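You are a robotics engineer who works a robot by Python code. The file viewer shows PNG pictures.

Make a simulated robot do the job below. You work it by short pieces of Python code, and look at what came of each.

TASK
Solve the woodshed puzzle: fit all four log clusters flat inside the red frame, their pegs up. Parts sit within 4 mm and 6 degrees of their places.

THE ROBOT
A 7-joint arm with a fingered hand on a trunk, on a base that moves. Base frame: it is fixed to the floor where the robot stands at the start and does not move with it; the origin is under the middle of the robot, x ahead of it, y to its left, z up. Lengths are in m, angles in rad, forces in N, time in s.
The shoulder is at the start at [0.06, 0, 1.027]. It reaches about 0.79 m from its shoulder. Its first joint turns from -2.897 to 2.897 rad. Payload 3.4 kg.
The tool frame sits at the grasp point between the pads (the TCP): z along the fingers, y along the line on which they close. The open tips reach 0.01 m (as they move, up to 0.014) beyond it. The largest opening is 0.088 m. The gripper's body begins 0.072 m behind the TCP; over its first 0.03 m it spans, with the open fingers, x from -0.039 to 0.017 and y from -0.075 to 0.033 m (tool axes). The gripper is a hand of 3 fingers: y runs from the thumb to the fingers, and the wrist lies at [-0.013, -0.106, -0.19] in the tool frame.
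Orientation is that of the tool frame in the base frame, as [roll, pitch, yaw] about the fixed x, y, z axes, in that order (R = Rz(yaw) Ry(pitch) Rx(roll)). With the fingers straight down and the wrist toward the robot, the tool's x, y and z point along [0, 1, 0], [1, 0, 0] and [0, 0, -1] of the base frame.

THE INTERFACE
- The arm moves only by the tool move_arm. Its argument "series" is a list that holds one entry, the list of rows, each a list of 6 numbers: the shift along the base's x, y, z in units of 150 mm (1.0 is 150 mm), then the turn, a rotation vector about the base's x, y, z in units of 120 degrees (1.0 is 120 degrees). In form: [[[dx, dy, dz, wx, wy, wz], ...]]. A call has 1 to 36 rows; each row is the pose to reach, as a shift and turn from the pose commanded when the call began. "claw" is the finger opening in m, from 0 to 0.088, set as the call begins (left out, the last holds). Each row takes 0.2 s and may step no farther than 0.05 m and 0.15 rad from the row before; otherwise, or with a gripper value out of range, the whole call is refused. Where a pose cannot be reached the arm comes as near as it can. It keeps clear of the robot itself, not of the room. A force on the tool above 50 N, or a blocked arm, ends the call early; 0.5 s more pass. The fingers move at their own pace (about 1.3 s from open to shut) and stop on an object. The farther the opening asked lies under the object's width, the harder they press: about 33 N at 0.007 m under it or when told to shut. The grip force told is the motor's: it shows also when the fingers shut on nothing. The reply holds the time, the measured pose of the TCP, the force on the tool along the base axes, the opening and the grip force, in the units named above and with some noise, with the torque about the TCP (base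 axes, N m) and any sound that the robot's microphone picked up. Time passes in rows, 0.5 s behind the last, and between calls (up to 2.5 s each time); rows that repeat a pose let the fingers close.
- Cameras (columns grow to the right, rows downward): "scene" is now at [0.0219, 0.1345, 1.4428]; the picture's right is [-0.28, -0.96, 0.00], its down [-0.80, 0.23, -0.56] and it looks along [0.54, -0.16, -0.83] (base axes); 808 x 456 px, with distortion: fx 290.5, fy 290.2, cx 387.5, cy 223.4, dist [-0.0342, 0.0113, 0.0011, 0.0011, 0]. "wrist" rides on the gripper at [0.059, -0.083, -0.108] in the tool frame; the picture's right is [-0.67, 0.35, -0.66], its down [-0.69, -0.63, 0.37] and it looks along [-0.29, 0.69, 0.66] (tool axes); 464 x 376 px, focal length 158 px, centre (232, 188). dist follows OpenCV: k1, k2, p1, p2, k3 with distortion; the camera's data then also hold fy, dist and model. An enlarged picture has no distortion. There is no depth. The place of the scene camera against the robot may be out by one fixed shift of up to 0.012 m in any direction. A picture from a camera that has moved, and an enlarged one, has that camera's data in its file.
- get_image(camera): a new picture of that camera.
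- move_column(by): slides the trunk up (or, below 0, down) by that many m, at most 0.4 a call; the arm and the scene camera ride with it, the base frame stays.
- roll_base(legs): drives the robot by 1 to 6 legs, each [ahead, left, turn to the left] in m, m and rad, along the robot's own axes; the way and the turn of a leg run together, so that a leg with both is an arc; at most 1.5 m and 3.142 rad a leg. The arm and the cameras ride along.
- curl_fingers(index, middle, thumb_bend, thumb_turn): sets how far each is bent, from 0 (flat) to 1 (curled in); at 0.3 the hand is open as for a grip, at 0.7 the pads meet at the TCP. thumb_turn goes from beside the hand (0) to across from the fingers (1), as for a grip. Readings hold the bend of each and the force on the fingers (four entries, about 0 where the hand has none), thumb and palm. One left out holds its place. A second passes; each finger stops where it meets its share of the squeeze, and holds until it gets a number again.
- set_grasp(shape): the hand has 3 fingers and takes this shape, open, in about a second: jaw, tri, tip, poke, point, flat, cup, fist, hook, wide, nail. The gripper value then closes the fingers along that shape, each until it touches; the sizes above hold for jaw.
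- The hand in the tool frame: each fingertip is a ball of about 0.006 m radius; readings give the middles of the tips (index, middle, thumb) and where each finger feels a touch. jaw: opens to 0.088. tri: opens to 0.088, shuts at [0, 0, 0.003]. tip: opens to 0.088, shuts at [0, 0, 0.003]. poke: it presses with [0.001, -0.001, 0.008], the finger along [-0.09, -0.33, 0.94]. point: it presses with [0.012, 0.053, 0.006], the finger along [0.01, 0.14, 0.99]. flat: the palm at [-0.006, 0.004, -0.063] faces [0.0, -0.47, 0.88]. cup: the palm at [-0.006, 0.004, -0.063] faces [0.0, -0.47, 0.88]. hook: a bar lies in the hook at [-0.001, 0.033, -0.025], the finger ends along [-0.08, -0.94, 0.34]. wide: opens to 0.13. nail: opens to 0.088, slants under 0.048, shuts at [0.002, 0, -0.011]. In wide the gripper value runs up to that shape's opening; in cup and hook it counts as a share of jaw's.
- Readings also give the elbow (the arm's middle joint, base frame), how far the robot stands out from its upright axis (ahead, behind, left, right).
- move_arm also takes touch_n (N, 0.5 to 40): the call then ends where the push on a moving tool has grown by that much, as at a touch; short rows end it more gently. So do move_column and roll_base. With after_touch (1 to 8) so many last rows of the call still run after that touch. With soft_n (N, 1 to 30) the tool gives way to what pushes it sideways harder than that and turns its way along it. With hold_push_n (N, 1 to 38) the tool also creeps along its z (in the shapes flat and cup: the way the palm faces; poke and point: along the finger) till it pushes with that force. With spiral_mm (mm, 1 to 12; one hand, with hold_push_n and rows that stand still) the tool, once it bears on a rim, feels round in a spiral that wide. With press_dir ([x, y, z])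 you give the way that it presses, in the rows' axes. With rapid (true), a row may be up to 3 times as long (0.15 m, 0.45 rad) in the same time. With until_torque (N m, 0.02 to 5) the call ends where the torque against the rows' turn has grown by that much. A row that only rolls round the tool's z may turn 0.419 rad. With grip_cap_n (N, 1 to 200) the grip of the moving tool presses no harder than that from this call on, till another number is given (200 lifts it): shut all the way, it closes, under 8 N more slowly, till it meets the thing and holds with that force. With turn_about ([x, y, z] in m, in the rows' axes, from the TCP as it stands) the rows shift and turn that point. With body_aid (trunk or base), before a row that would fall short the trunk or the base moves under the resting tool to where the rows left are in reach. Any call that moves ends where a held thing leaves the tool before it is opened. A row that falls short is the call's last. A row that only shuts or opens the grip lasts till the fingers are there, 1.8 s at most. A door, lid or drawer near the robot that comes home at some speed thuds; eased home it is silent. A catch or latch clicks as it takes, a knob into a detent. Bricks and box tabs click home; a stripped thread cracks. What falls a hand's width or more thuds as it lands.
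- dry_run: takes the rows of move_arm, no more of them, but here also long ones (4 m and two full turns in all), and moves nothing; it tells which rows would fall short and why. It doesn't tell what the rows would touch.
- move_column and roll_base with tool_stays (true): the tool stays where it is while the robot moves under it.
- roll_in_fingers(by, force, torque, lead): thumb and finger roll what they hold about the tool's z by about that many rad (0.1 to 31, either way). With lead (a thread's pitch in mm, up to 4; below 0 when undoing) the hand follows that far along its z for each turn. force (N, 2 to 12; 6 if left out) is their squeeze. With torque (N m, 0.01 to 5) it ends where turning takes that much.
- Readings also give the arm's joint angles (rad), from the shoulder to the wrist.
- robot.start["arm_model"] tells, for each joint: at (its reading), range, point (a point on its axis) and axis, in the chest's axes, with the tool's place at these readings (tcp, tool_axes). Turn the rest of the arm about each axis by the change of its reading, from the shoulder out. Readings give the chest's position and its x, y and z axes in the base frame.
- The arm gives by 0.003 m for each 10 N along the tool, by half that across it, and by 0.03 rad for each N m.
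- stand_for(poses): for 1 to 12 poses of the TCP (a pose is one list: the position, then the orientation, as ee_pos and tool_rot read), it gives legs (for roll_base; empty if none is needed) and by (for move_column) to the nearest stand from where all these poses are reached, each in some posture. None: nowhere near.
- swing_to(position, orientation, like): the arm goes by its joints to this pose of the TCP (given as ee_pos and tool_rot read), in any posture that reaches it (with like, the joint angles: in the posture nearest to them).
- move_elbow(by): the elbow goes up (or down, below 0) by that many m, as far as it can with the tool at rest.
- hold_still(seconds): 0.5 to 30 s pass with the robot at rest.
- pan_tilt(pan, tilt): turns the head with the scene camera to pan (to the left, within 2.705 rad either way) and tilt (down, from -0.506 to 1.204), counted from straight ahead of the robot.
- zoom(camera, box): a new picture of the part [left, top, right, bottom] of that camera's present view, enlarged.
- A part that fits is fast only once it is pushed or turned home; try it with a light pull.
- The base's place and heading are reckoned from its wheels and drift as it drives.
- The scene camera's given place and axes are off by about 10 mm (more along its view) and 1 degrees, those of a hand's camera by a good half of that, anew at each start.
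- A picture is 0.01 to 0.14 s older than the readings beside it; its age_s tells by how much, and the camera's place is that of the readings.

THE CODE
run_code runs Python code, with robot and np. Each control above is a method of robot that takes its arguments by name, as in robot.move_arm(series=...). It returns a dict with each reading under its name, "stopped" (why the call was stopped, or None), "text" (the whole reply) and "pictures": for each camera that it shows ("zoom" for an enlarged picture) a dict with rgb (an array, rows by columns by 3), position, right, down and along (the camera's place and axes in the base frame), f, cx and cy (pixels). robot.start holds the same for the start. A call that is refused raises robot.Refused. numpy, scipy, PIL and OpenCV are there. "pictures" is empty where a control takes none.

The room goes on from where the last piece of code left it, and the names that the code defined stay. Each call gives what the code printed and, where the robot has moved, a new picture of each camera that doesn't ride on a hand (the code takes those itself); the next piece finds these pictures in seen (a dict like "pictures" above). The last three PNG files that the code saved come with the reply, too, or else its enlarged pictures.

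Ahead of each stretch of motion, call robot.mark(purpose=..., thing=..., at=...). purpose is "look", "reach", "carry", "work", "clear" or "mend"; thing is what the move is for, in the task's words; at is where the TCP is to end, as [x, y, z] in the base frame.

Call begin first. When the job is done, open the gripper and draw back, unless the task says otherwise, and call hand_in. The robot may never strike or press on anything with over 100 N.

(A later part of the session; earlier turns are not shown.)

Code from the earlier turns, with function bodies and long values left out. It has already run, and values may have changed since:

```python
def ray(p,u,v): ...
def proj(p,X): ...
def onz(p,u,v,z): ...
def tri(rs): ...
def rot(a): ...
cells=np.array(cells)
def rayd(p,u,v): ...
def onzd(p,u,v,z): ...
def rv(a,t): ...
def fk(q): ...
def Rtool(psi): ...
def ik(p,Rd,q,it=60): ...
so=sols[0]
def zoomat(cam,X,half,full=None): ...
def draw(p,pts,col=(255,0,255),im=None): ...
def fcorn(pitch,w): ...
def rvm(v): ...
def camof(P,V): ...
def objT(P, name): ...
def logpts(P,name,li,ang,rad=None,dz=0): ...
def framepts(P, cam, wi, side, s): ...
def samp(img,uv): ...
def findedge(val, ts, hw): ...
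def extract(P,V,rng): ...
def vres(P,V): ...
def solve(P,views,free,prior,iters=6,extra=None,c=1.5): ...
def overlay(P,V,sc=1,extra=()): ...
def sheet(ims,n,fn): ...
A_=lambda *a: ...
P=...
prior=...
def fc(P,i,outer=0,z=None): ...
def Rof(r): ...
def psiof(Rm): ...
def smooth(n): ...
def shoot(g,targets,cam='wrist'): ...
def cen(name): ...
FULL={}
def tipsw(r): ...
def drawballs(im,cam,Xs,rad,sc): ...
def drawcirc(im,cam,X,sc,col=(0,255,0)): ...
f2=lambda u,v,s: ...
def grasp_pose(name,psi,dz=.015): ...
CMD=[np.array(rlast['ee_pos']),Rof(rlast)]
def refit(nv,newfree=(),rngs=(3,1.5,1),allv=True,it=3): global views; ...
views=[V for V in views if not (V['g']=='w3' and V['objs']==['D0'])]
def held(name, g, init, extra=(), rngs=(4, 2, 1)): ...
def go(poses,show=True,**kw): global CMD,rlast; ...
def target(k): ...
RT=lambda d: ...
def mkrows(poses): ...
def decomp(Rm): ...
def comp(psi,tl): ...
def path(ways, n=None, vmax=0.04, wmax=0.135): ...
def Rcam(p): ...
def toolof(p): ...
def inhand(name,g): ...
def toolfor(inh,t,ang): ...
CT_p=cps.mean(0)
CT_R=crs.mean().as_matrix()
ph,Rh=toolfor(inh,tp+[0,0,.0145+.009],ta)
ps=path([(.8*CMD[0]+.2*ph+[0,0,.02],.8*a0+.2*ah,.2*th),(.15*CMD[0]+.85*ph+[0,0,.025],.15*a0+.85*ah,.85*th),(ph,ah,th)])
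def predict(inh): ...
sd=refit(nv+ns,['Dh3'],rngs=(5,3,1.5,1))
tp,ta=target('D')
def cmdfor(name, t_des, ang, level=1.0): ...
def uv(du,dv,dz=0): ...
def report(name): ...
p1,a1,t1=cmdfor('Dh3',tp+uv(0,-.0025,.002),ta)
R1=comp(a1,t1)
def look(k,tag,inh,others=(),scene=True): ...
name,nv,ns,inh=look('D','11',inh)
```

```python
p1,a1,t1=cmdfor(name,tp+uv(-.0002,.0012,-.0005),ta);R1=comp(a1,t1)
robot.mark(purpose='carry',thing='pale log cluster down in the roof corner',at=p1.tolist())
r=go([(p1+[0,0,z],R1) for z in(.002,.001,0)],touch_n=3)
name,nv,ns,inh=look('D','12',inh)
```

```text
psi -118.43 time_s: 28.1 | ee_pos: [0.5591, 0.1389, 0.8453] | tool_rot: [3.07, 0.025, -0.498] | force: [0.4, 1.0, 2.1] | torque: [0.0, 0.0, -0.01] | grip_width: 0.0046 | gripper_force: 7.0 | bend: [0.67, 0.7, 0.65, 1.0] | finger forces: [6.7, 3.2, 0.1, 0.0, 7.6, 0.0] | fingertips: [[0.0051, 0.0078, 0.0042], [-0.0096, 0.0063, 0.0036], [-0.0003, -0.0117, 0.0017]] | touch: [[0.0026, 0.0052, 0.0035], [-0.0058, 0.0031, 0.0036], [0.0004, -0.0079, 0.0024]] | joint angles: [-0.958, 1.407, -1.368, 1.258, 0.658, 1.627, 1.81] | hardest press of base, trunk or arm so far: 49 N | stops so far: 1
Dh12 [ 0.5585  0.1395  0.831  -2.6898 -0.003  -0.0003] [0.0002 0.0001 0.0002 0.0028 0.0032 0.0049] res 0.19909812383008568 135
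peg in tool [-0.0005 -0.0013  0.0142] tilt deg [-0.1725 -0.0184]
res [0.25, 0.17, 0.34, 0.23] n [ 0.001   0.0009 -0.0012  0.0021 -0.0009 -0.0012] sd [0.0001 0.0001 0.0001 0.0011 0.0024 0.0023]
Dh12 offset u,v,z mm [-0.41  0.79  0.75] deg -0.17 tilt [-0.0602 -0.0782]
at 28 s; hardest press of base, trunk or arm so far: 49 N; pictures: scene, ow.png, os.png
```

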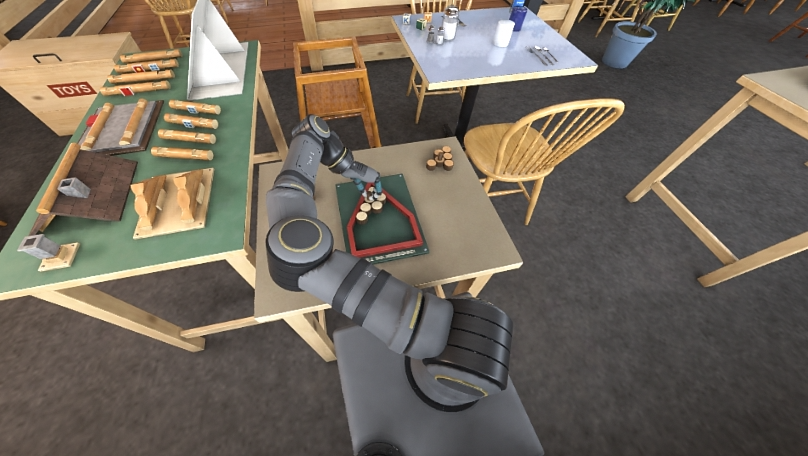

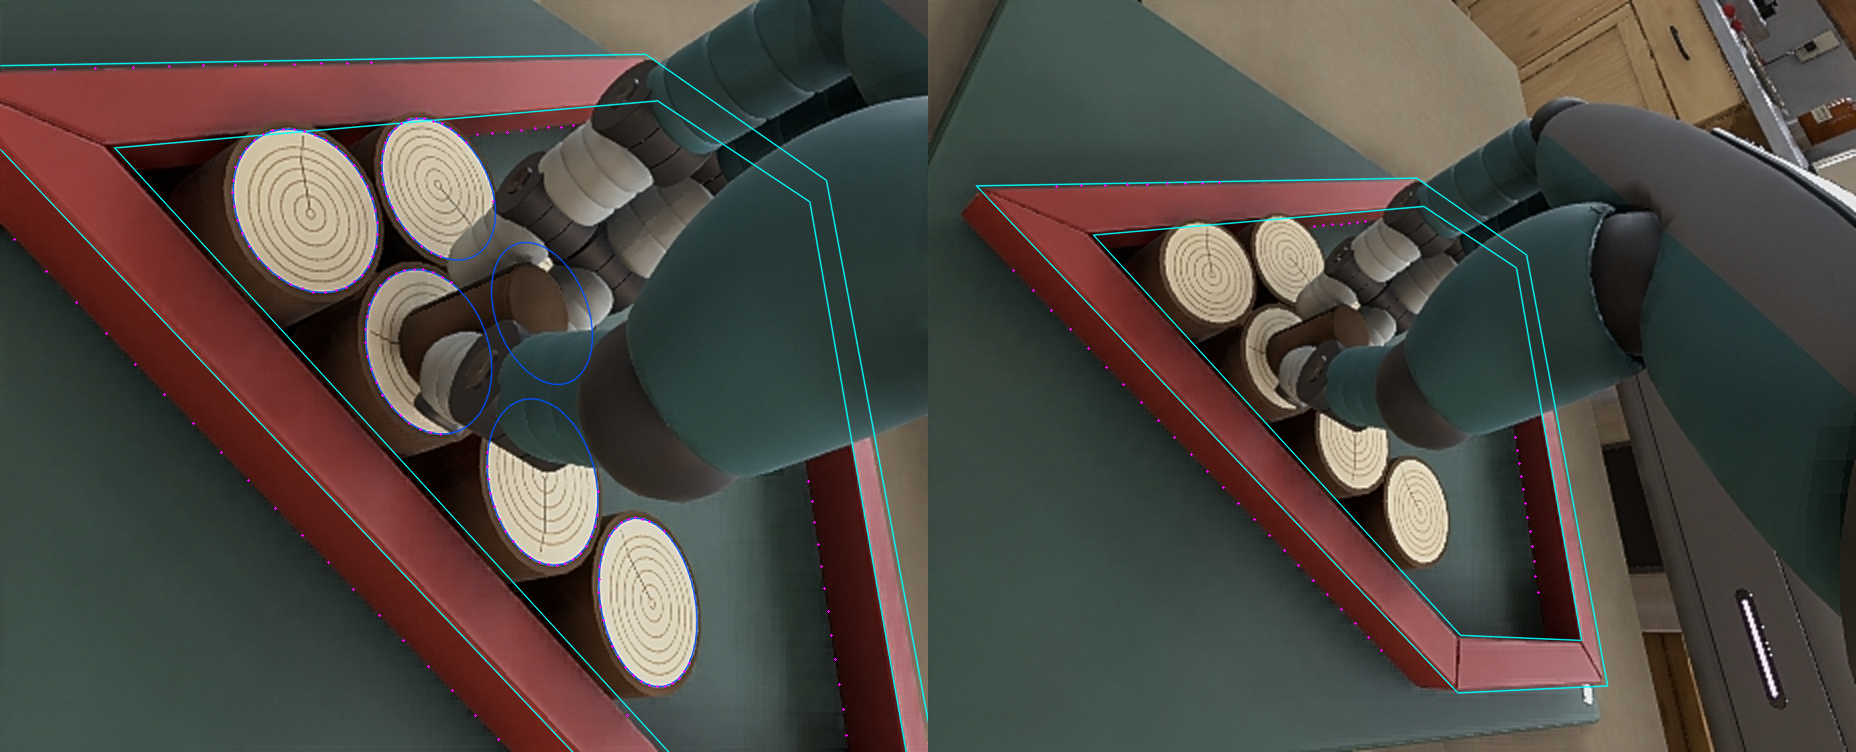

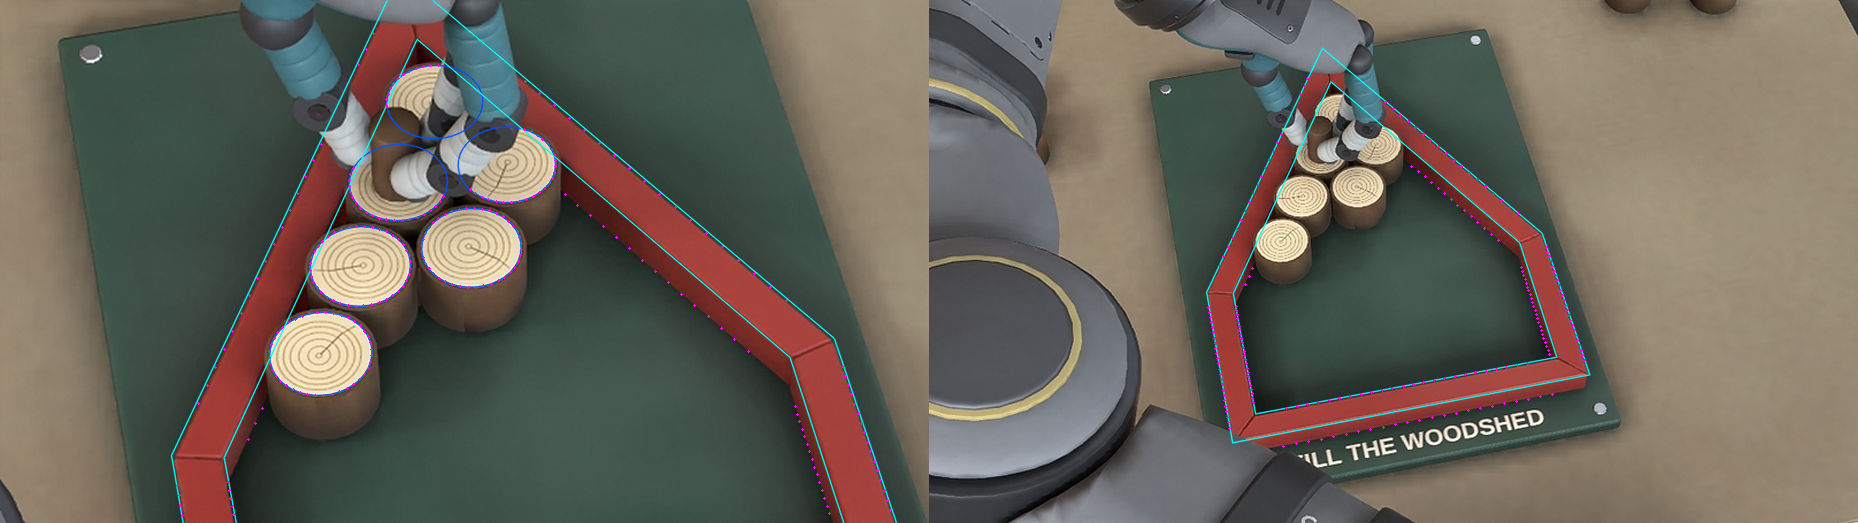

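```python
def target(k):
    m,ci,_=so[k];xy=P['F'][:2]+rot(P['F'][2])@cells[ci]*P['pitch'][0]
    return np.r_[xy,P['zb'][0]+P['lh'][0]+.0007],(P['F'][2]+m*np.pi/3+np.pi)%(2*np.pi)-np.pi
def objT(P,name):
    a=P[name]
    if len(a)==3:
        z=P['zt'][0]+P['lh'][0] if name[1]=='0' else P['zb'][0]+P['lh'][0]+.0007
        return np.array([a[0],a[1],z]),rv(np.array([0,0,1.]),a[2])
    return a[:3],rvm(np.array([a[4],a[5],0]))@rv(np.array([0,0,1.]),a[3])
P['Dp']=P[name][[0,1,3]].copy()
PEG=A_(-.0011,-.0008,0)
def release(claw=.034):
    return go([(CMD[0].copy(),CMD[1].copy())],claw=claw)
def reachpath(pg,psi,up=.06):
    a0,t0=decomp(CMD[1])
    first=[(CMD[0]+[0,0,z],CMD[1].copy()) for z in(.006,.02)]
    keep=list(CMD);CMD[0]=first[-1][0]
    ps=path([(CMD[0]+[0,0,up-.02],a0+.08*(psi-a0),t0*.8),(pg+[0,0,up+.01],psi-.05*(psi-a0)),(pg+[0,0,.025],psi),(pg,psi)])
    CMD[0]=keep[0]
    return first+ps
psi=np.radians(-35);pg=grasp_pose('C0',psi,.0155);print(pg,P['C0'])
ps=reachpath(pg,psi)
tp,ta=target('C');a2=psi+ta-P['C0'][2];print(np.degrees(a2))
test=ps+[(pg+[0,0,.05],Rtool(psi)),(tp+[0,0,.05],Rtool(a2)),(tp+[0,0,.015],Rtool(a2))]
dr=robot.dry_run(series=[mkrows(test)])['text'];print(len(ps),dr)
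print(np.array([np.r_[p,np.degrees(decomp(Rm)[0])] for p,Rm in ps]))
assert dr.startswith('every row')
robot.mark(purpose='clear',thing='pale log cluster',at=ps[1][0].tolist())
r=release()
robot.mark(purpose='reach',thing='peg of the orange log cluster (far right)',at=pg.tolist())
r=go(ps)
nv=shoot('w13',[(cen('C0'),.06,['C0']),(cen('F'),.15,['F','Dp']),(cen('A0'),.07,['A0'])])
ns=shoot('s13',[(cen('F'),.135,['F','Dp'])]+[(cen(k),.07,[k]) for k in('A0','B0')],cam='scene')
sheet([overlay(P,nv[0],2),overlay(P,ns[0],1.15)],2,'ow.png')
```

```text
[ 0.6566 -0.1034  0.8372] [ 0.6553 -0.1039 -0.2897]
-112.40255332412845
18 every row is in reach
fingertips at the last pose, as now bent (base frame): [[0.453, 0.108, 0.841], [0.441, 0.115, 0.842], [0.456, 0.128, 0.843]]
[[   0.5596    0.1396    0.8497 -118.1767]
 [   0.5596    0.1396    0.8637 -118.1767]
 [   0.5596    0.1396    0.8775 -115.8899]
 [   0.5619    0.1339    0.8901 -112.1128]
 [   0.5671    0.1209    0.8964 -107.2082]
 [   0.574     0.1035    0.9002 -101.4349]
 [   0.5822    0.0829    0.9026  -94.9673]
 [   0.5913    0.0602    0.9042  -87.9791]
 [   0.601     0.0359    0.9051  -80.6439]
 [   0.6111    0.0107    0.9056  -73.135 ]
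 [   0.6211   -0.0144    0.9055  -65.626 ]
 [   0.6308   -0.0387    0.9046  -58.2902]
 [   0.6399   -0.0615    0.9028  -51.3009]
 [   0.6481   -0.0821    0.8994  -44.8313]
 [   0.655    -0.0993    0.8926  -39.0544]
 [   0.6566   -0.1034    0.871   -35.9331]
 [   0.6566   -0.1034    0.8509  -35.036 ]
 [   0.6566   -0.1034    0.8372  -35.    ]]
psi -118.38 time_s: 29.5 | ee_pos: [0.5599, 0.1383, 0.8449] | tool_rot: [3.069, 0.024, -0.497] | force: [0.3, -1.1, 0.8] | mean force: [0.17, 0.16, 0.65] | torque: [-0.01, -0.01, 0.01] | grip_width: 0.0326 | gripper_force: 0.1 | bend: [0.55, 0.54, 0.55, 1.0] | finger forces: [0.1, 0.1, 0.0, 0.0, 0.0, 0.0] | fingertips: [[0.0048, 0.0235, 0.0027], [-0.0089, 0.0228, 0.0033], [-0.0003, -0.0238, 0.0036]] | joint angles: [-0.96, 1.407, -1.368, 1.262, 0.66, 1.625, 1.812] | hardest press of base, trunk or arm so far: 49 N | stops so far: 1
psi -34.94 time_s: 33.6 | ee_pos: [0.6557, -0.1044, 0.8379] | tool_rot: [-3.141, 0.003, 0.961] | force: [0.2, -0.9, 0.3] | torque: [0.02, 0.0, -0.05] | grip_width: 0.033 | gripper_force: 0.0 | bend: [0.55, 0.54, 0.55, 1.0] | finger forces: [0.1, 0.1, 0.1, 0.1, 0.1, 0.1] | fingertips: [[0.0048, 0.0235, 0.0027], [-0.0089, 0.0228, 0.0033], [-0.0003, -0.0238, 0.0036]] | joint angles: [-0.124, 0.867, -0.67, 1.496, 0.787, 0.353, -0.264] | hardest press of base, trunk or arm so far: 49 N | stops so far: 1
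at 34 s; hardest press of base, trunk or arm so far: 49 N; pictures: scene, ow.png
```

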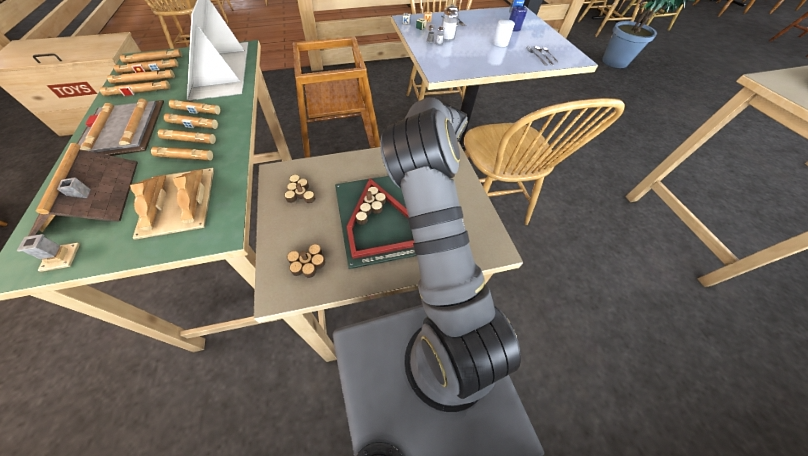

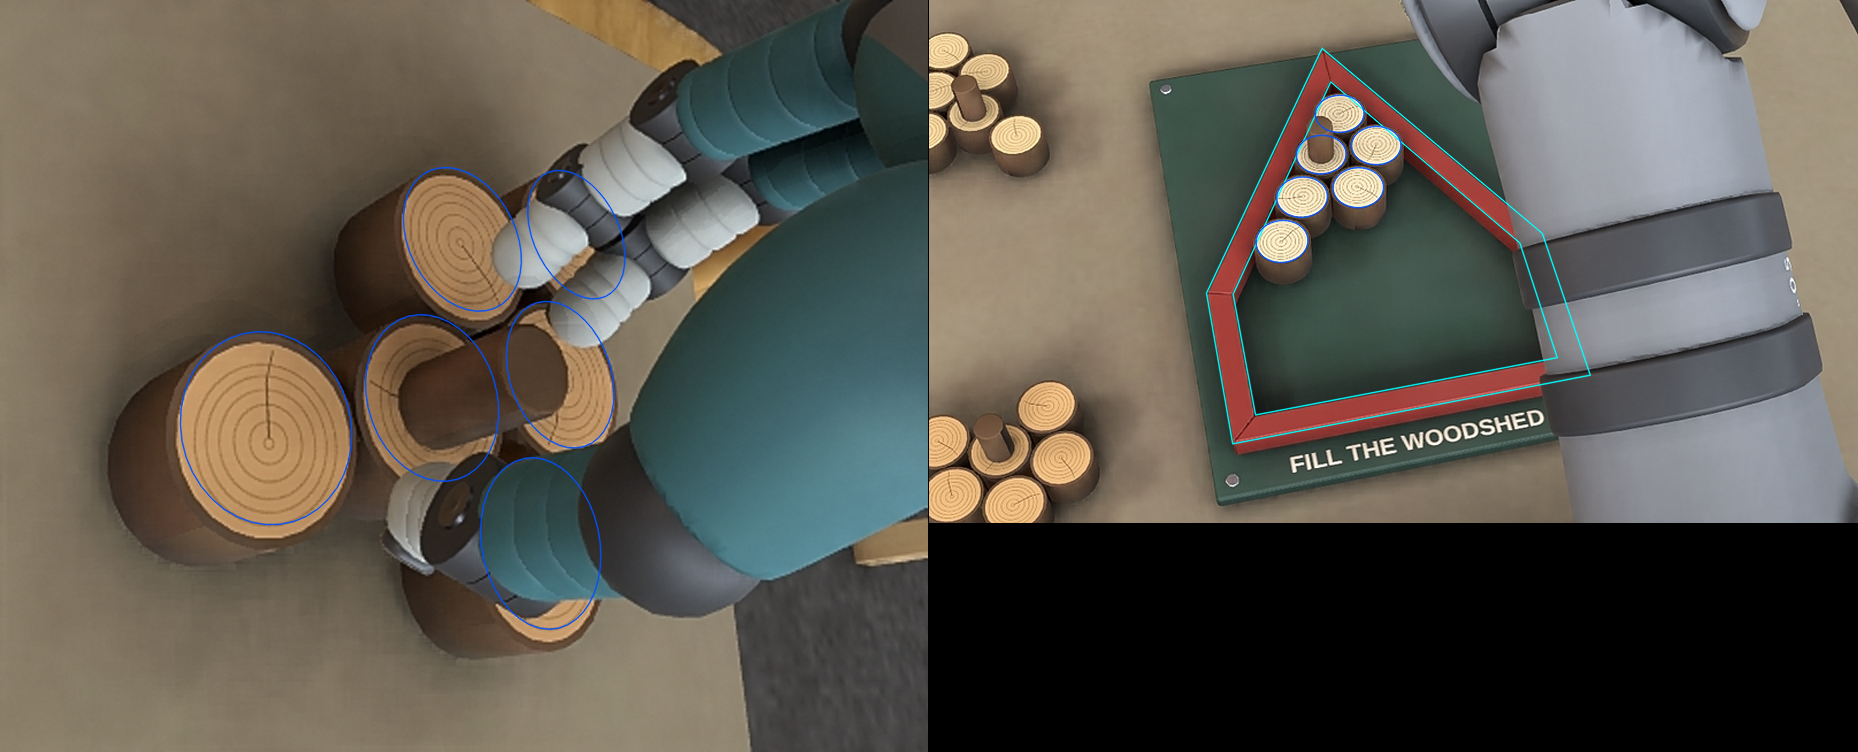

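```python
PIV={}
def inhand(name,V):
    cam=camof(P,V);Rc=np.stack([cam['right'],cam['down'],cam['along']],1);c=P['cam_wrist']
    Rn=Rc@rvm(c[3:]).T;o=cam['position']-Rn@c[:3];Rt=Rn@CT_R.T;p=o-Rt@CT_p
    t,Ro=objT(P,name);return (Rt.T@(t-p),Rt.T@Ro)
def held(name,g,init,extra=(),rngs=(4,2,1)):
    P[name]=np.array(init,float)
    nv=shoot(g,[(cen(name),.06,[name])]+list(extra))
    V=nv[0]
    for i,rng in enumerate(rngs):
        extract(P,V,rng);pr=dict(prior);pr[name]=(np.array(init),A_(.01,.01,.005,.1,.01 if i==0 else .1,.01 if i==0 else .1))
        sd=solve(P,[V],[name],pr,4)
    inh=inhand(name,V)
    print(name,P[name],'res',round(np.median(np.abs(vres(P,V))),2),len(vres(P,V)),'peg in tool',inh[0],'tilt deg',np.degrees(P[name][4:]))
    return nv,inh
def look(k,tag,inh,others=(),scene=True):
    name=k+'h'+tag
    nv,_=held(name,'w'+tag,predict(inh),extra=[(cen('F'),.12,['F']+list(others))])
    nv[0]['objs']=[name,'F']+list(others)
    ns=shoot('s'+tag,[(cen(name),.07,[name,'F']+list(others)),(cen('F'),.135,['F']+list(others))],cam='scene') if scene else []
    fr=[name,'n_w'+tag]+(['n_s'+tag] if scene else [])
    pr=dict(prior)
    for g in fr[1:]: pr[g]=(0,A_(.001,.001,.001,.003,.003,.003))
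    for rng in(3,1.5,1):
        for V in nv+ns: extract(P,V,rng)
        sd=solve(P,nv+ns,fr,pr,3)
    print('res',[round(float(np.median(np.abs(vres(P,V)))),2) if len(vres(P,V)) else None for V in nv+ns],'n',P['n_w'+tag],'sd',sd[name])
    report(name)
    sheet([overlay(P,V,2) for V in nv[:2]],2,'ow.png')
    if scene: sheet([overlay(P,V,1.15) for V in ns[:2]],2,'os.png')
    return name,nv,ns,inhand(name,nv[0])
V10=[V for V in views if V['g']=='w10'][0];print('D in hand',inhand('Dh3',V10)[0])
V7=[V for V in views if V['g']=='w7'][0];print('D before trim',inhand('D0c',V7)[0])
sd=refit(nv+ns,['Dp'])
for k in ['cam_wrist','C0','A0','B0','F','zt','zb','n_w13']: print(k,P[k],sd[k])
report('Dp')
cur=inhand('C0',nv[0])[0];print('C peg in tool',cur)
sheet([overlay(P,nv[0],2)],1,'ow.png')
```

```text
D in hand [-0.0006 -0.0014  0.0158]
D before trim [-0.0025  0.0005  0.0155]
med res [0.21, 0.18, 0.18, 0.22]
cam_wrist [-0.0023  0.0019 -0.0088  0.0072 -0.0054 -0.0114] [0.0007 0.0005 0.0007 0.0012 0.0008 0.0012]
C0 [ 0.6546 -0.1036 -0.2913] [0.0002 0.0003 0.0017]
A0 [ 0.6477  0.315  -0.322 ] [0.0006 0.0005 0.0017]
B0 [0.4347 0.3296 0.0873] [0.0007 0.0005 0.0017]
F [ 0.4278  0.1341 -1.6422] [0.0004 0.0003 0.0017]
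zt [0.8022] [0.001]
zb [0.8096] [0.001]
n_w13 [ 0.0005 -0.0002  0.0001 -0.0002  0.0001 -0.    ] [0.0003 0.0004 0.0002 0.0011 0.0011 0.001 ]
Dp offset u,v,z mm [-0.39  0.78  0.  ] deg -0.16 tilt 
C peg in tool [ 0.0002 -0.0005  0.0158]
at 34 s; hardest press of base, trunk or arm so far: 49 N; pictures: ow.png
```

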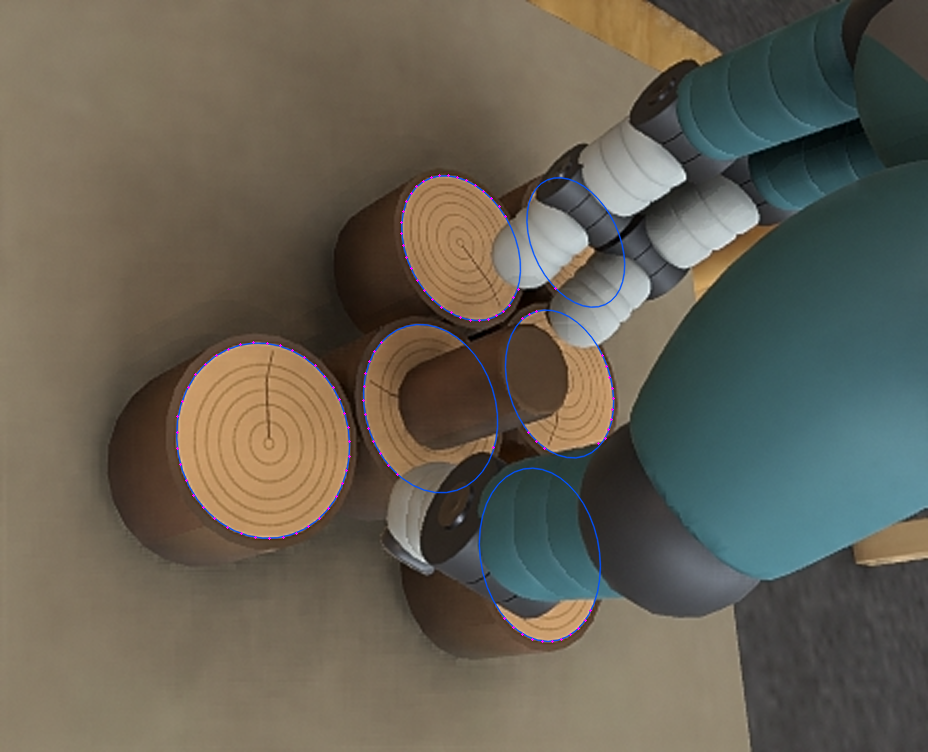

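```python
AIM=A_(-.0006,-.001)
def closeon(name0,cur,tag,thing):
    d=CMD[1]@A_(cur[0]-AIM[0],cur[1]-AIM[1],0);pg=CMD[0]+d
    robot.mark(purpose='reach',thing=thing,at=pg.tolist())
    r=go([(pg,CMD[1].copy())]*7,claw=0.0,grip_cap_n=10)
    t,_=objT(P,name0)
    nv,inh=held(name0[0]+'h'+tag,'w'+tag,np.r_[t,P[name0][2],0,0])
    sheet([overlay(P,nv[0],1.5)],1,'ow.png')
    return inh
inh=closeon('C0',cur,'14','peg of the orange log cluster (far right)')
```

```text
psi -34.94 time_s: 36.0 | ee_pos: [0.6576, -0.105, 0.8387] | tool_rot: [-3.141, 0.002, 0.961] | force: [0.2, 0.7, -0.5] | mean force: [0.13, -0.02, 0.04] | torque: [-0.02, -0.03, -0.02] | grip_width: 0.0048 | gripper_force: 8.1 | bend: [0.67, 0.68, 0.67, 1.0] | finger forces: [6.0, 2.6, 0.0, 0.0, 8.0, 0.0] | fingertips: [[0.0057, 0.0093, 0.0046], [-0.0094, 0.0093, 0.0031], [-0.001, -0.0099, 0.003]] | touch: [[0.0039, 0.0063, 0.0042], [-0.0059, 0.0049, 0.0032], [-0.0017, -0.0064, 0.0034]] | joint angles: [-0.126, 0.871, -0.672, 1.492, 0.787, 0.354, -0.258] | hardest press of base, trunk or arm so far: 49 N | stops so far: 1
Ch14 [ 0.6581 -0.1059  0.8222 -0.2182 -0.0012  0.0043] res 0.17 117 peg in tool [-0.0007  0.0017  0.0156] tilt deg [-0.0708  0.2437]
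at 36 s; hardest press of base, trunk or arm so far: 49 N; pictures: scene, ow.png
```

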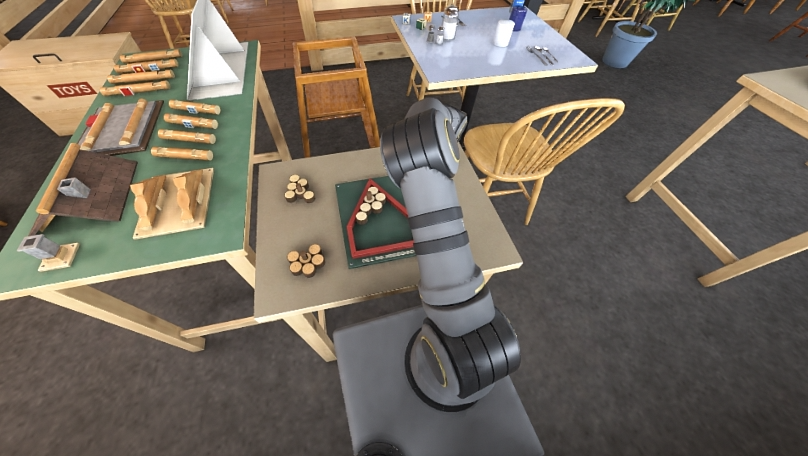

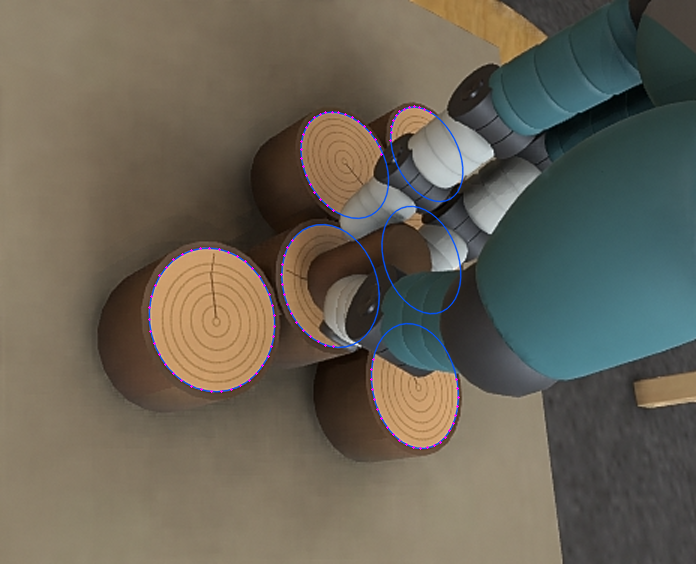

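```python
def carrypath(inh,k,off,hover):
    tp,ta=target(k);ph,Rh=toolfor(inh,tp+uv(off[0],off[1],hover),ta);ah,th=decomp(Rh);a0,t0=decomp(CMD[1])
    first=[(CMD[0]+[0,0,z],CMD[1].copy()) for z in(.002,.006,.014,.026)]
    keep=list(CMD);CMD[0]=first[-1][0]
    zc=.903
    ps=path([(np.r_[(.95*CMD[0]+.05*ph)[:2],zc-.005],.95*a0+.05*ah),(np.r_[(.5*CMD[0]+.5*ph)[:2],zc],.5*a0+.5*ah),(np.r_[(.04*CMD[0]+.96*ph)[:2],zc-.003],.04*a0+.96*ah,th),(ph,ah,th)],vmax=.032,wmax=.125)
    CMD[0]=keep[0]
    return first+ps
ps=carrypath(inh,'C',(-.002,.002),.0145+.010)
print(np.array([np.r_[p,np.degrees(decomp(Rm)[0])] for p,Rm in ps]))
dr=robot.dry_run(series=[mkrows(ps)])['text'];print(len(ps),dr)
assert dr.startswith('every row')
robot.mark(purpose='carry',thing='orange log cluster to the lower right corner of the frame',at=ps[-1][0].tolist())
r=go(ps)
name,nv,ns,inh=look('C','15',inh,others=['Dp'])
```

```text
[[   0.6575   -0.103     0.8392  -35.    ]
 [   0.6575   -0.103     0.8432  -35.    ]
 [   0.6575   -0.103     0.8512  -35.    ]
 [   0.6575   -0.103     0.8632  -35.    ]
 [   0.6545   -0.0997    0.8735  -36.2055]
 [   0.6483   -0.0928    0.8867  -38.7181]
 [   0.6369   -0.0802    0.8945  -43.3322]
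 [   0.6234   -0.0652    0.8981  -48.794 ]
 [   0.6083   -0.0484    0.9001  -54.9114]
 [   0.592    -0.0303    0.901   -61.5206]
 [   0.5749   -0.0113    0.9017  -68.4576]
 [   0.5574    0.0082    0.902   -75.5585]
 [   0.5398    0.0277    0.9021  -82.6594]
 [   0.5227    0.0467    0.9018  -89.5963]
 [   0.5064    0.0648    0.9014  -96.2054]
 [   0.4913    0.0816    0.9001 -102.3227]
 [   0.4778    0.0965    0.8976 -107.7844]
 [   0.4663    0.1093    0.8924 -112.4265]
 [   0.4591    0.1173    0.8808 -115.351 ]
 [   0.4563    0.1204    0.8704 -116.4945]]
20 every row is in reach
fingertips at the last pose, as now bent (base frame): [[0.457, 0.109, 0.867], [0.443, 0.117, 0.868], [0.459, 0.129, 0.867]]
psi -116.53 time_s: 40.7 | ee_pos: [0.4561, 0.1203, 0.8711] | tool_rot: [3.133, -0.002, -0.463] | force: [-0.2, -0.1, -1.1] | torque: [0.04, 0.0, 0.0] | grip_width: 0.0046 | gripper_force: 10.2 | bend: [0.66, 0.69, 0.67, 1.0] | finger forces: [8.2, 4.3, 0.0, 0.0, 9.6, 0.1] | fingertips: [[0.0046, 0.0093, 0.0049], [-0.0106, 0.0075, 0.0033], [-0.0007, -0.0097, 0.002]] | touch: [[0.0031, 0.0071, 0.0038], [-0.0061, 0.0051, 0.0025], [-0.0009, -0.0061, 0.0025]] | joint angles: [-1.377, 1.276, -1.508, 1.922, 0.649, 1.408, 1.62] | hardest press of base, trunk or arm so far: 49 N | stops so far: 1
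Ch15 [ 0.4542  0.119   0.8548 -1.6356  0.0354 -0.0168] res 0.19 133 peg in tool [-0.0009  0.0012  0.0159] tilt deg [ 2.0275 -0.9654]
res [0.24, 0.28, 0.37, 0.28] n [ 0.0006  0.0013  0.0005  0.0038 -0.0004 -0.0001] sd [0.0001 0.0001 0.0001 0.0011 0.0019 0.0026]
Ch15 offset u,v,z mm [-3.15  1.81 24.91] deg 0.41 tilt [ 2.1375 -0.9281]
at 41 s; hardest press of base, trunk or arm so far: 49 N; pictures: scene, ow.png, os.png
```

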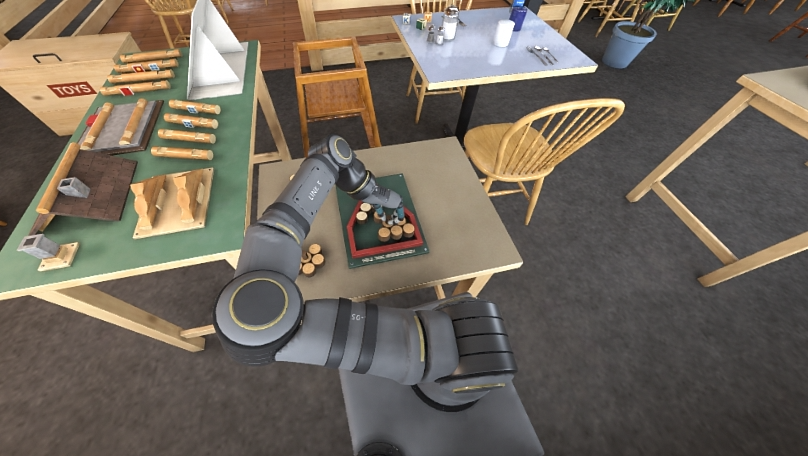

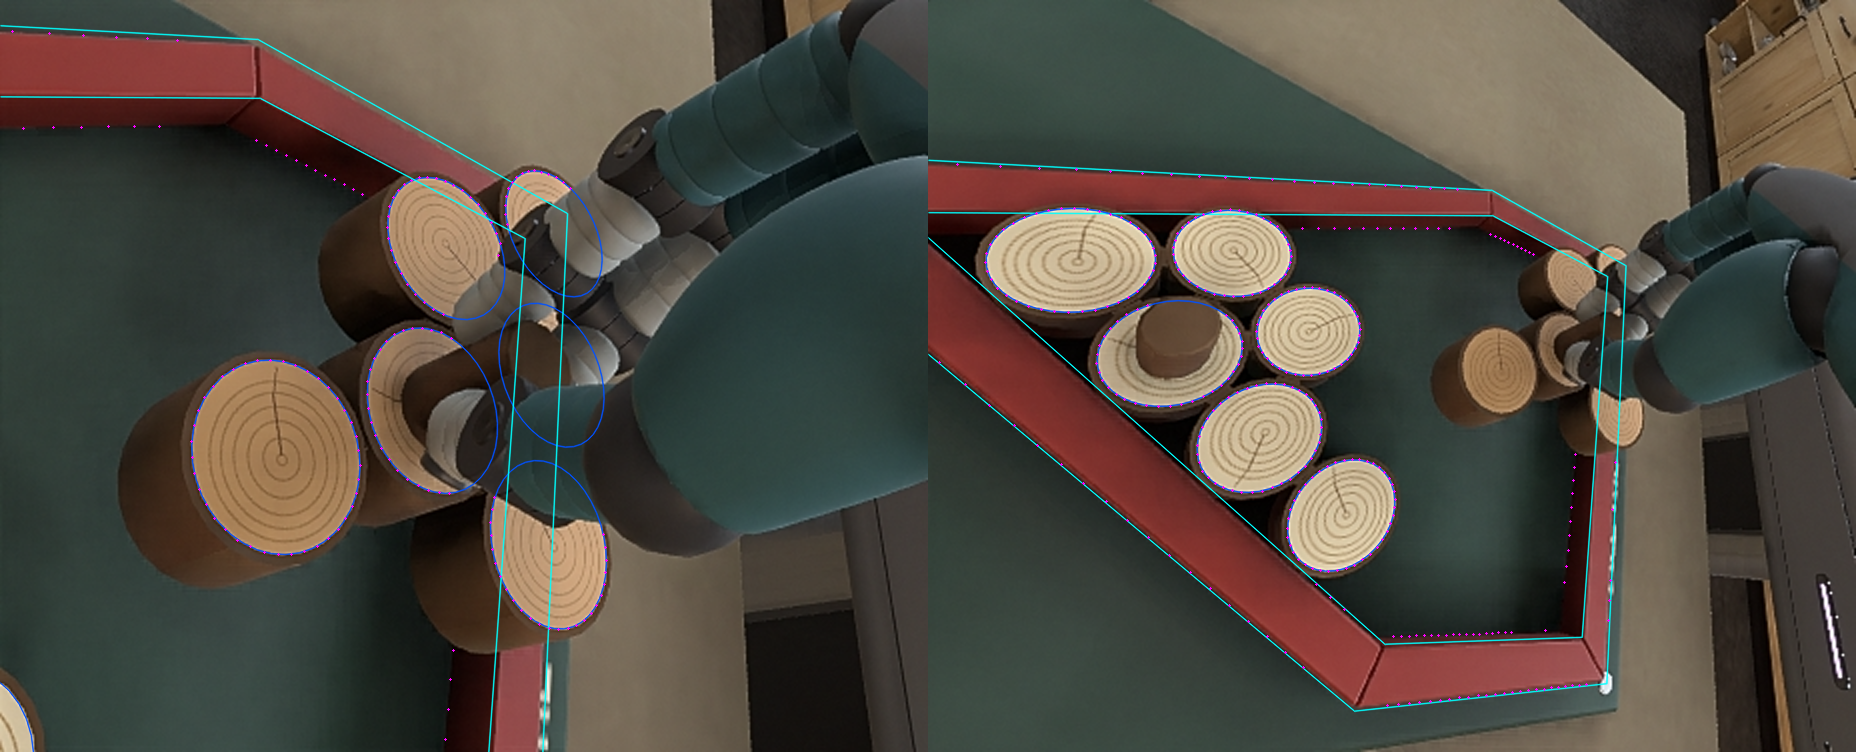

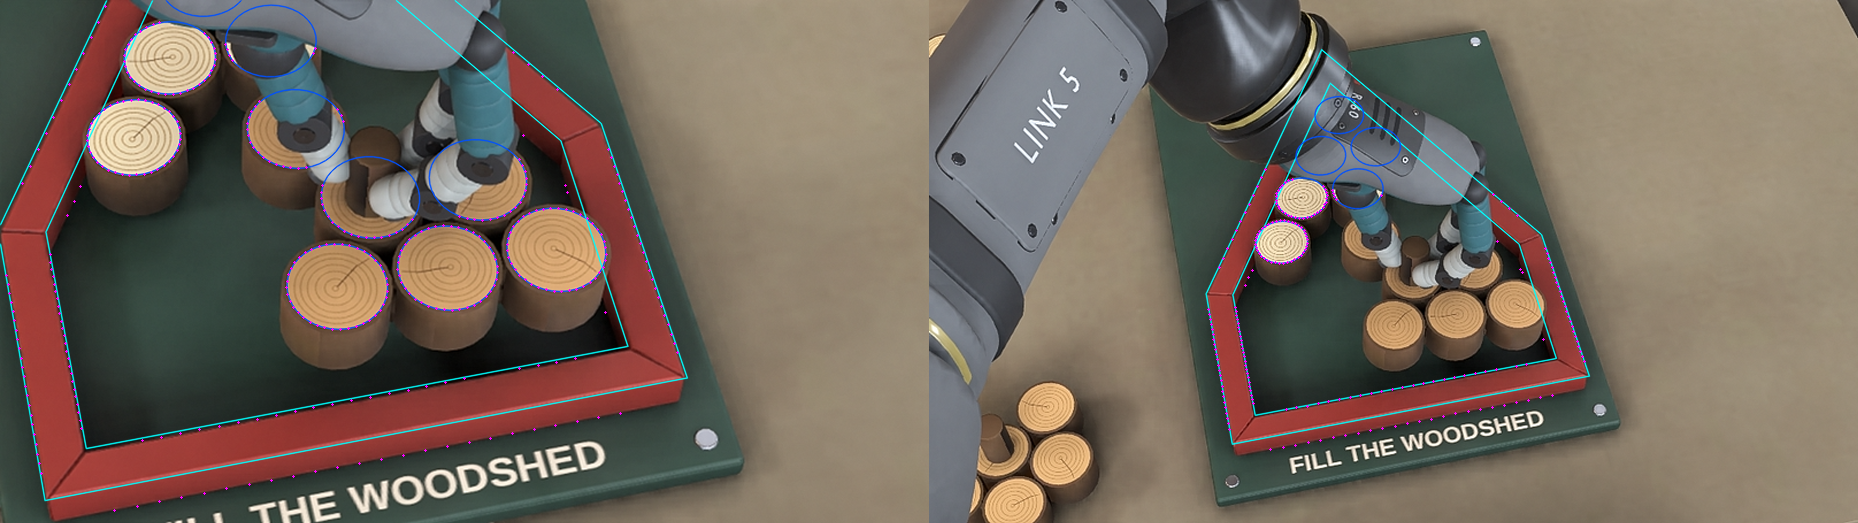

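```python
def lower(name,off,zs,thing,touch=3):
    tp,ta=target(name[0]);p1,a1,t1=cmdfor(name,tp+uv(*off),ta);R1=comp(a1,t1)
    robot.mark(purpose='carry',thing=thing,at=p1.tolist())
    return go([(p1+[0,0,z],R1) for z in zs],touch_n=touch)
r=lower(name,(-.0018,.0018,.002),(.020,.016,.011,.006,.003,0),'orange log cluster into the frame')
name,nv,ns,inh=look('C','16',inh,others=['Dp'])
```

```text
psi -117.05 time_s: 42.5 | ee_pos: [0.4552, 0.1193, 0.8479] | tool_rot: [3.095, -0.002, -0.472] | force: [-0.1, 0.3, -0.8] | torque: [0.0, 0.0, -0.03] | grip_width: 0.0045 | gripper_force: 9.6 | bend: [0.66, 0.69, 0.67, 1.0] | finger forces: [8.4, 4.4, 0.0, 0.0, 9.6, 0.0] | fingertips: [[0.0046, 0.0093, 0.0049], [-0.0106, 0.0075, 0.0033], [-0.0016, -0.0095, 0.0031]] | touch: [[0.0024, 0.007, 0.0047], [-0.0065, 0.0048, 0.0026], [-0.0013, -0.0064, 0.0034]] | joint angles: [-1.36, 1.321, -1.447, 1.904, 0.668, 1.393, 1.66] | hardest press of base, trunk or arm so far: 49 N | stops so far: 1
Ch16 [ 0.4541  0.1181  0.8325 -1.6474  0.0016 -0.0004] res 0.21 133 peg in tool [-0.0009  0.0012  0.0159] tilt deg [ 0.0925 -0.0227]
res [0.32, 0.31, 0.34, 0.21] n [-0.0002  0.0014 -0.0002  0.0043  0.0019  0.    ] sd [0.0001 0.     0.0001 0.0011 0.002  0.0025]
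Ch16 offset u,v,z mm [-2.25  0.94  1.84] deg -0.24 tilt [0.2462 0.1671]
at 43 s; hardest press of base, trunk or arm so far: 49 N; pictures: scene, ow.png, os.png
```

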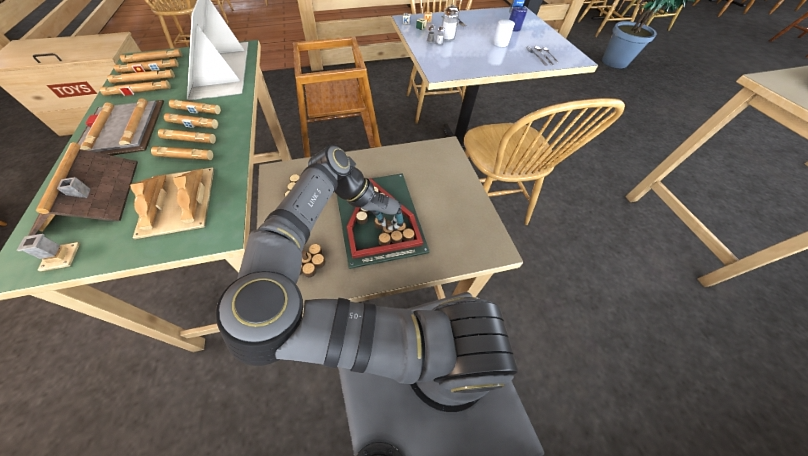

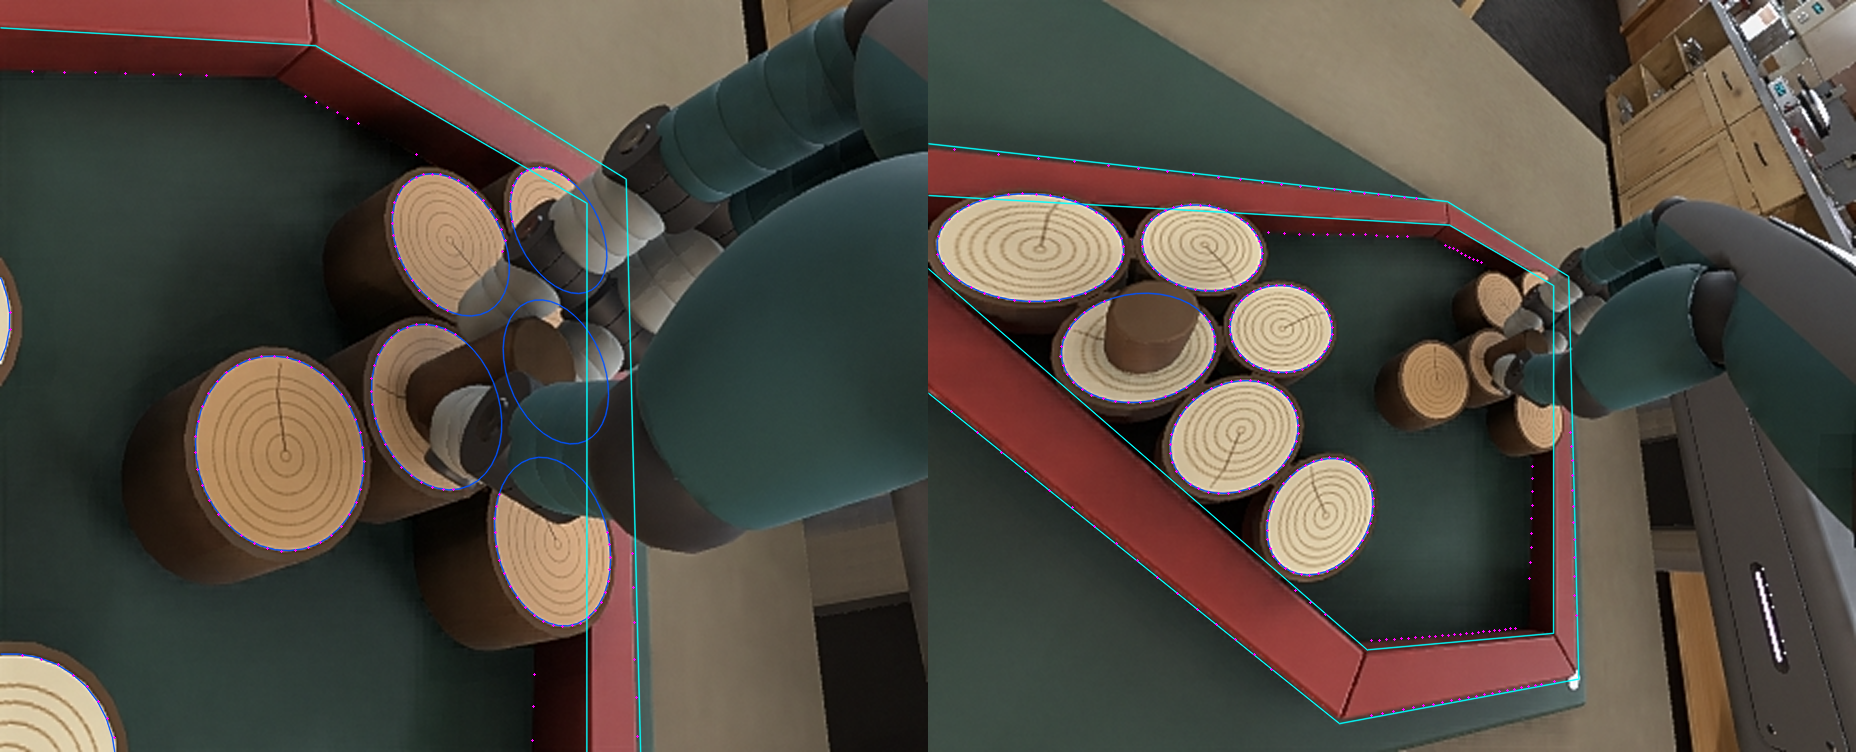

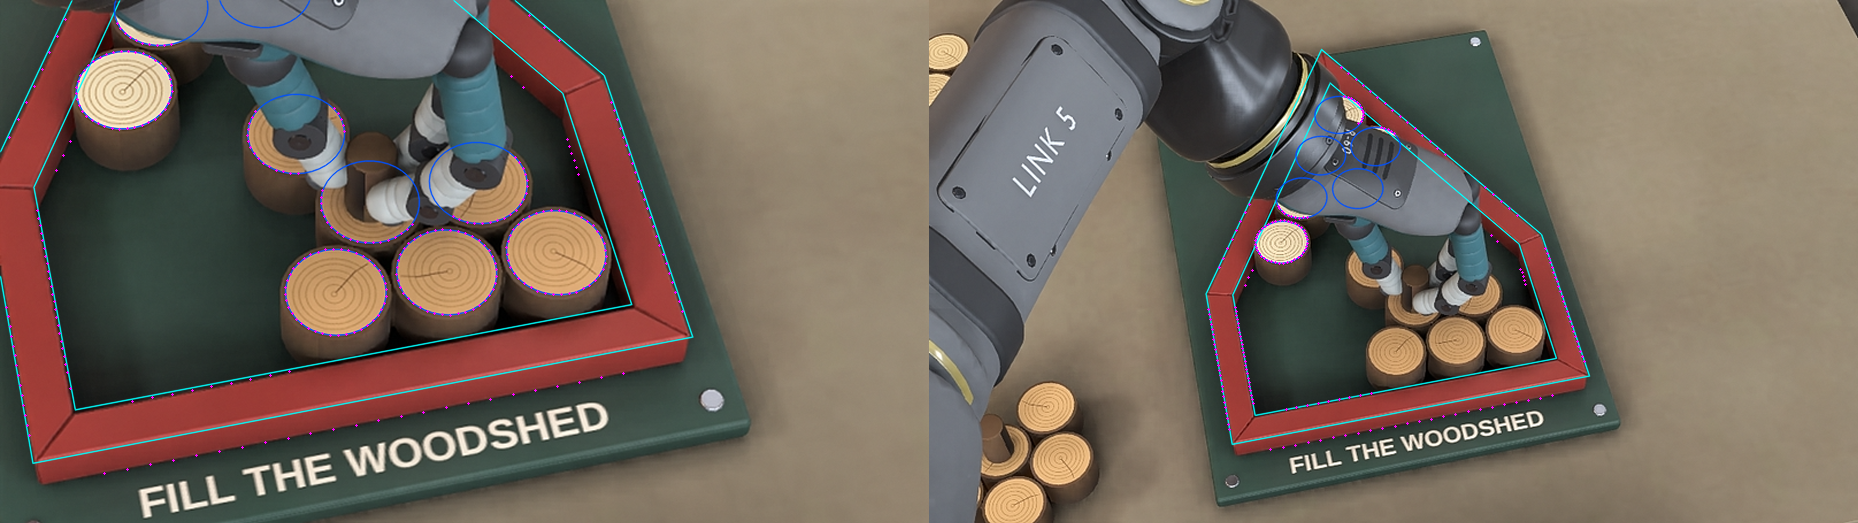

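```python
r=lower(name,(.0010,-.0008,-.0006),(.002,.0012,0),'orange log cluster down in the lower right corner')
name,nv,ns,inh=look('C','17',inh,others=['Dp'])
```

```text
psi -116.48 time_s: 43.7 | ee_pos: [0.4533, 0.1171, 0.8451] | tool_rot: [3.095, -0.002, -0.462] | force: [1.4, 0.2, 2.1] | torque: [0.02, -0.01, 0.01] | grip_width: 0.004 | gripper_force: 9.5 | bend: [0.67, 0.69, 0.67, 1.0] | finger forces: [8.6, 4.0, 0.0, 0.0, 9.6, 0.0] | fingertips: [[0.0046, 0.0093, 0.0049], [-0.0106, 0.0075, 0.0033], [-0.0005, -0.01, 0.0032]] | touch: [[0.0032, 0.0055, 0.004], [-0.0063, 0.0051, 0.0031], [-0.0007, -0.0057, 0.0024]] | joint angles: [-1.368, 1.339, -1.456, 1.918, 0.684, 1.384, 1.639] | hardest press of base, trunk or arm so far: 49 N | stops so far: 1
Ch17 [ 0.4522  0.1167  0.8302 -1.6611 -0.0015 -0.0002] res 0.22 132 peg in tool [-0.0007  0.0008  0.0157] tilt deg [-0.0841 -0.0142]
res [0.28, 0.28, 0.33, 0.25] n [ 0.0006  0.0003  0.0003  0.0034  0.0008 -0.0004] sd [0.0001 0.0001 0.0001 0.0011 0.002  0.0025]
Ch17 offset u,v,z mm [ 0.43 -0.01  0.03] deg -1.1 tilt [0.0582 0.16  ]
at 44 s; hardest press of base, trunk or arm so far: 49 N; pictures: scene, ow.png, os.png
```

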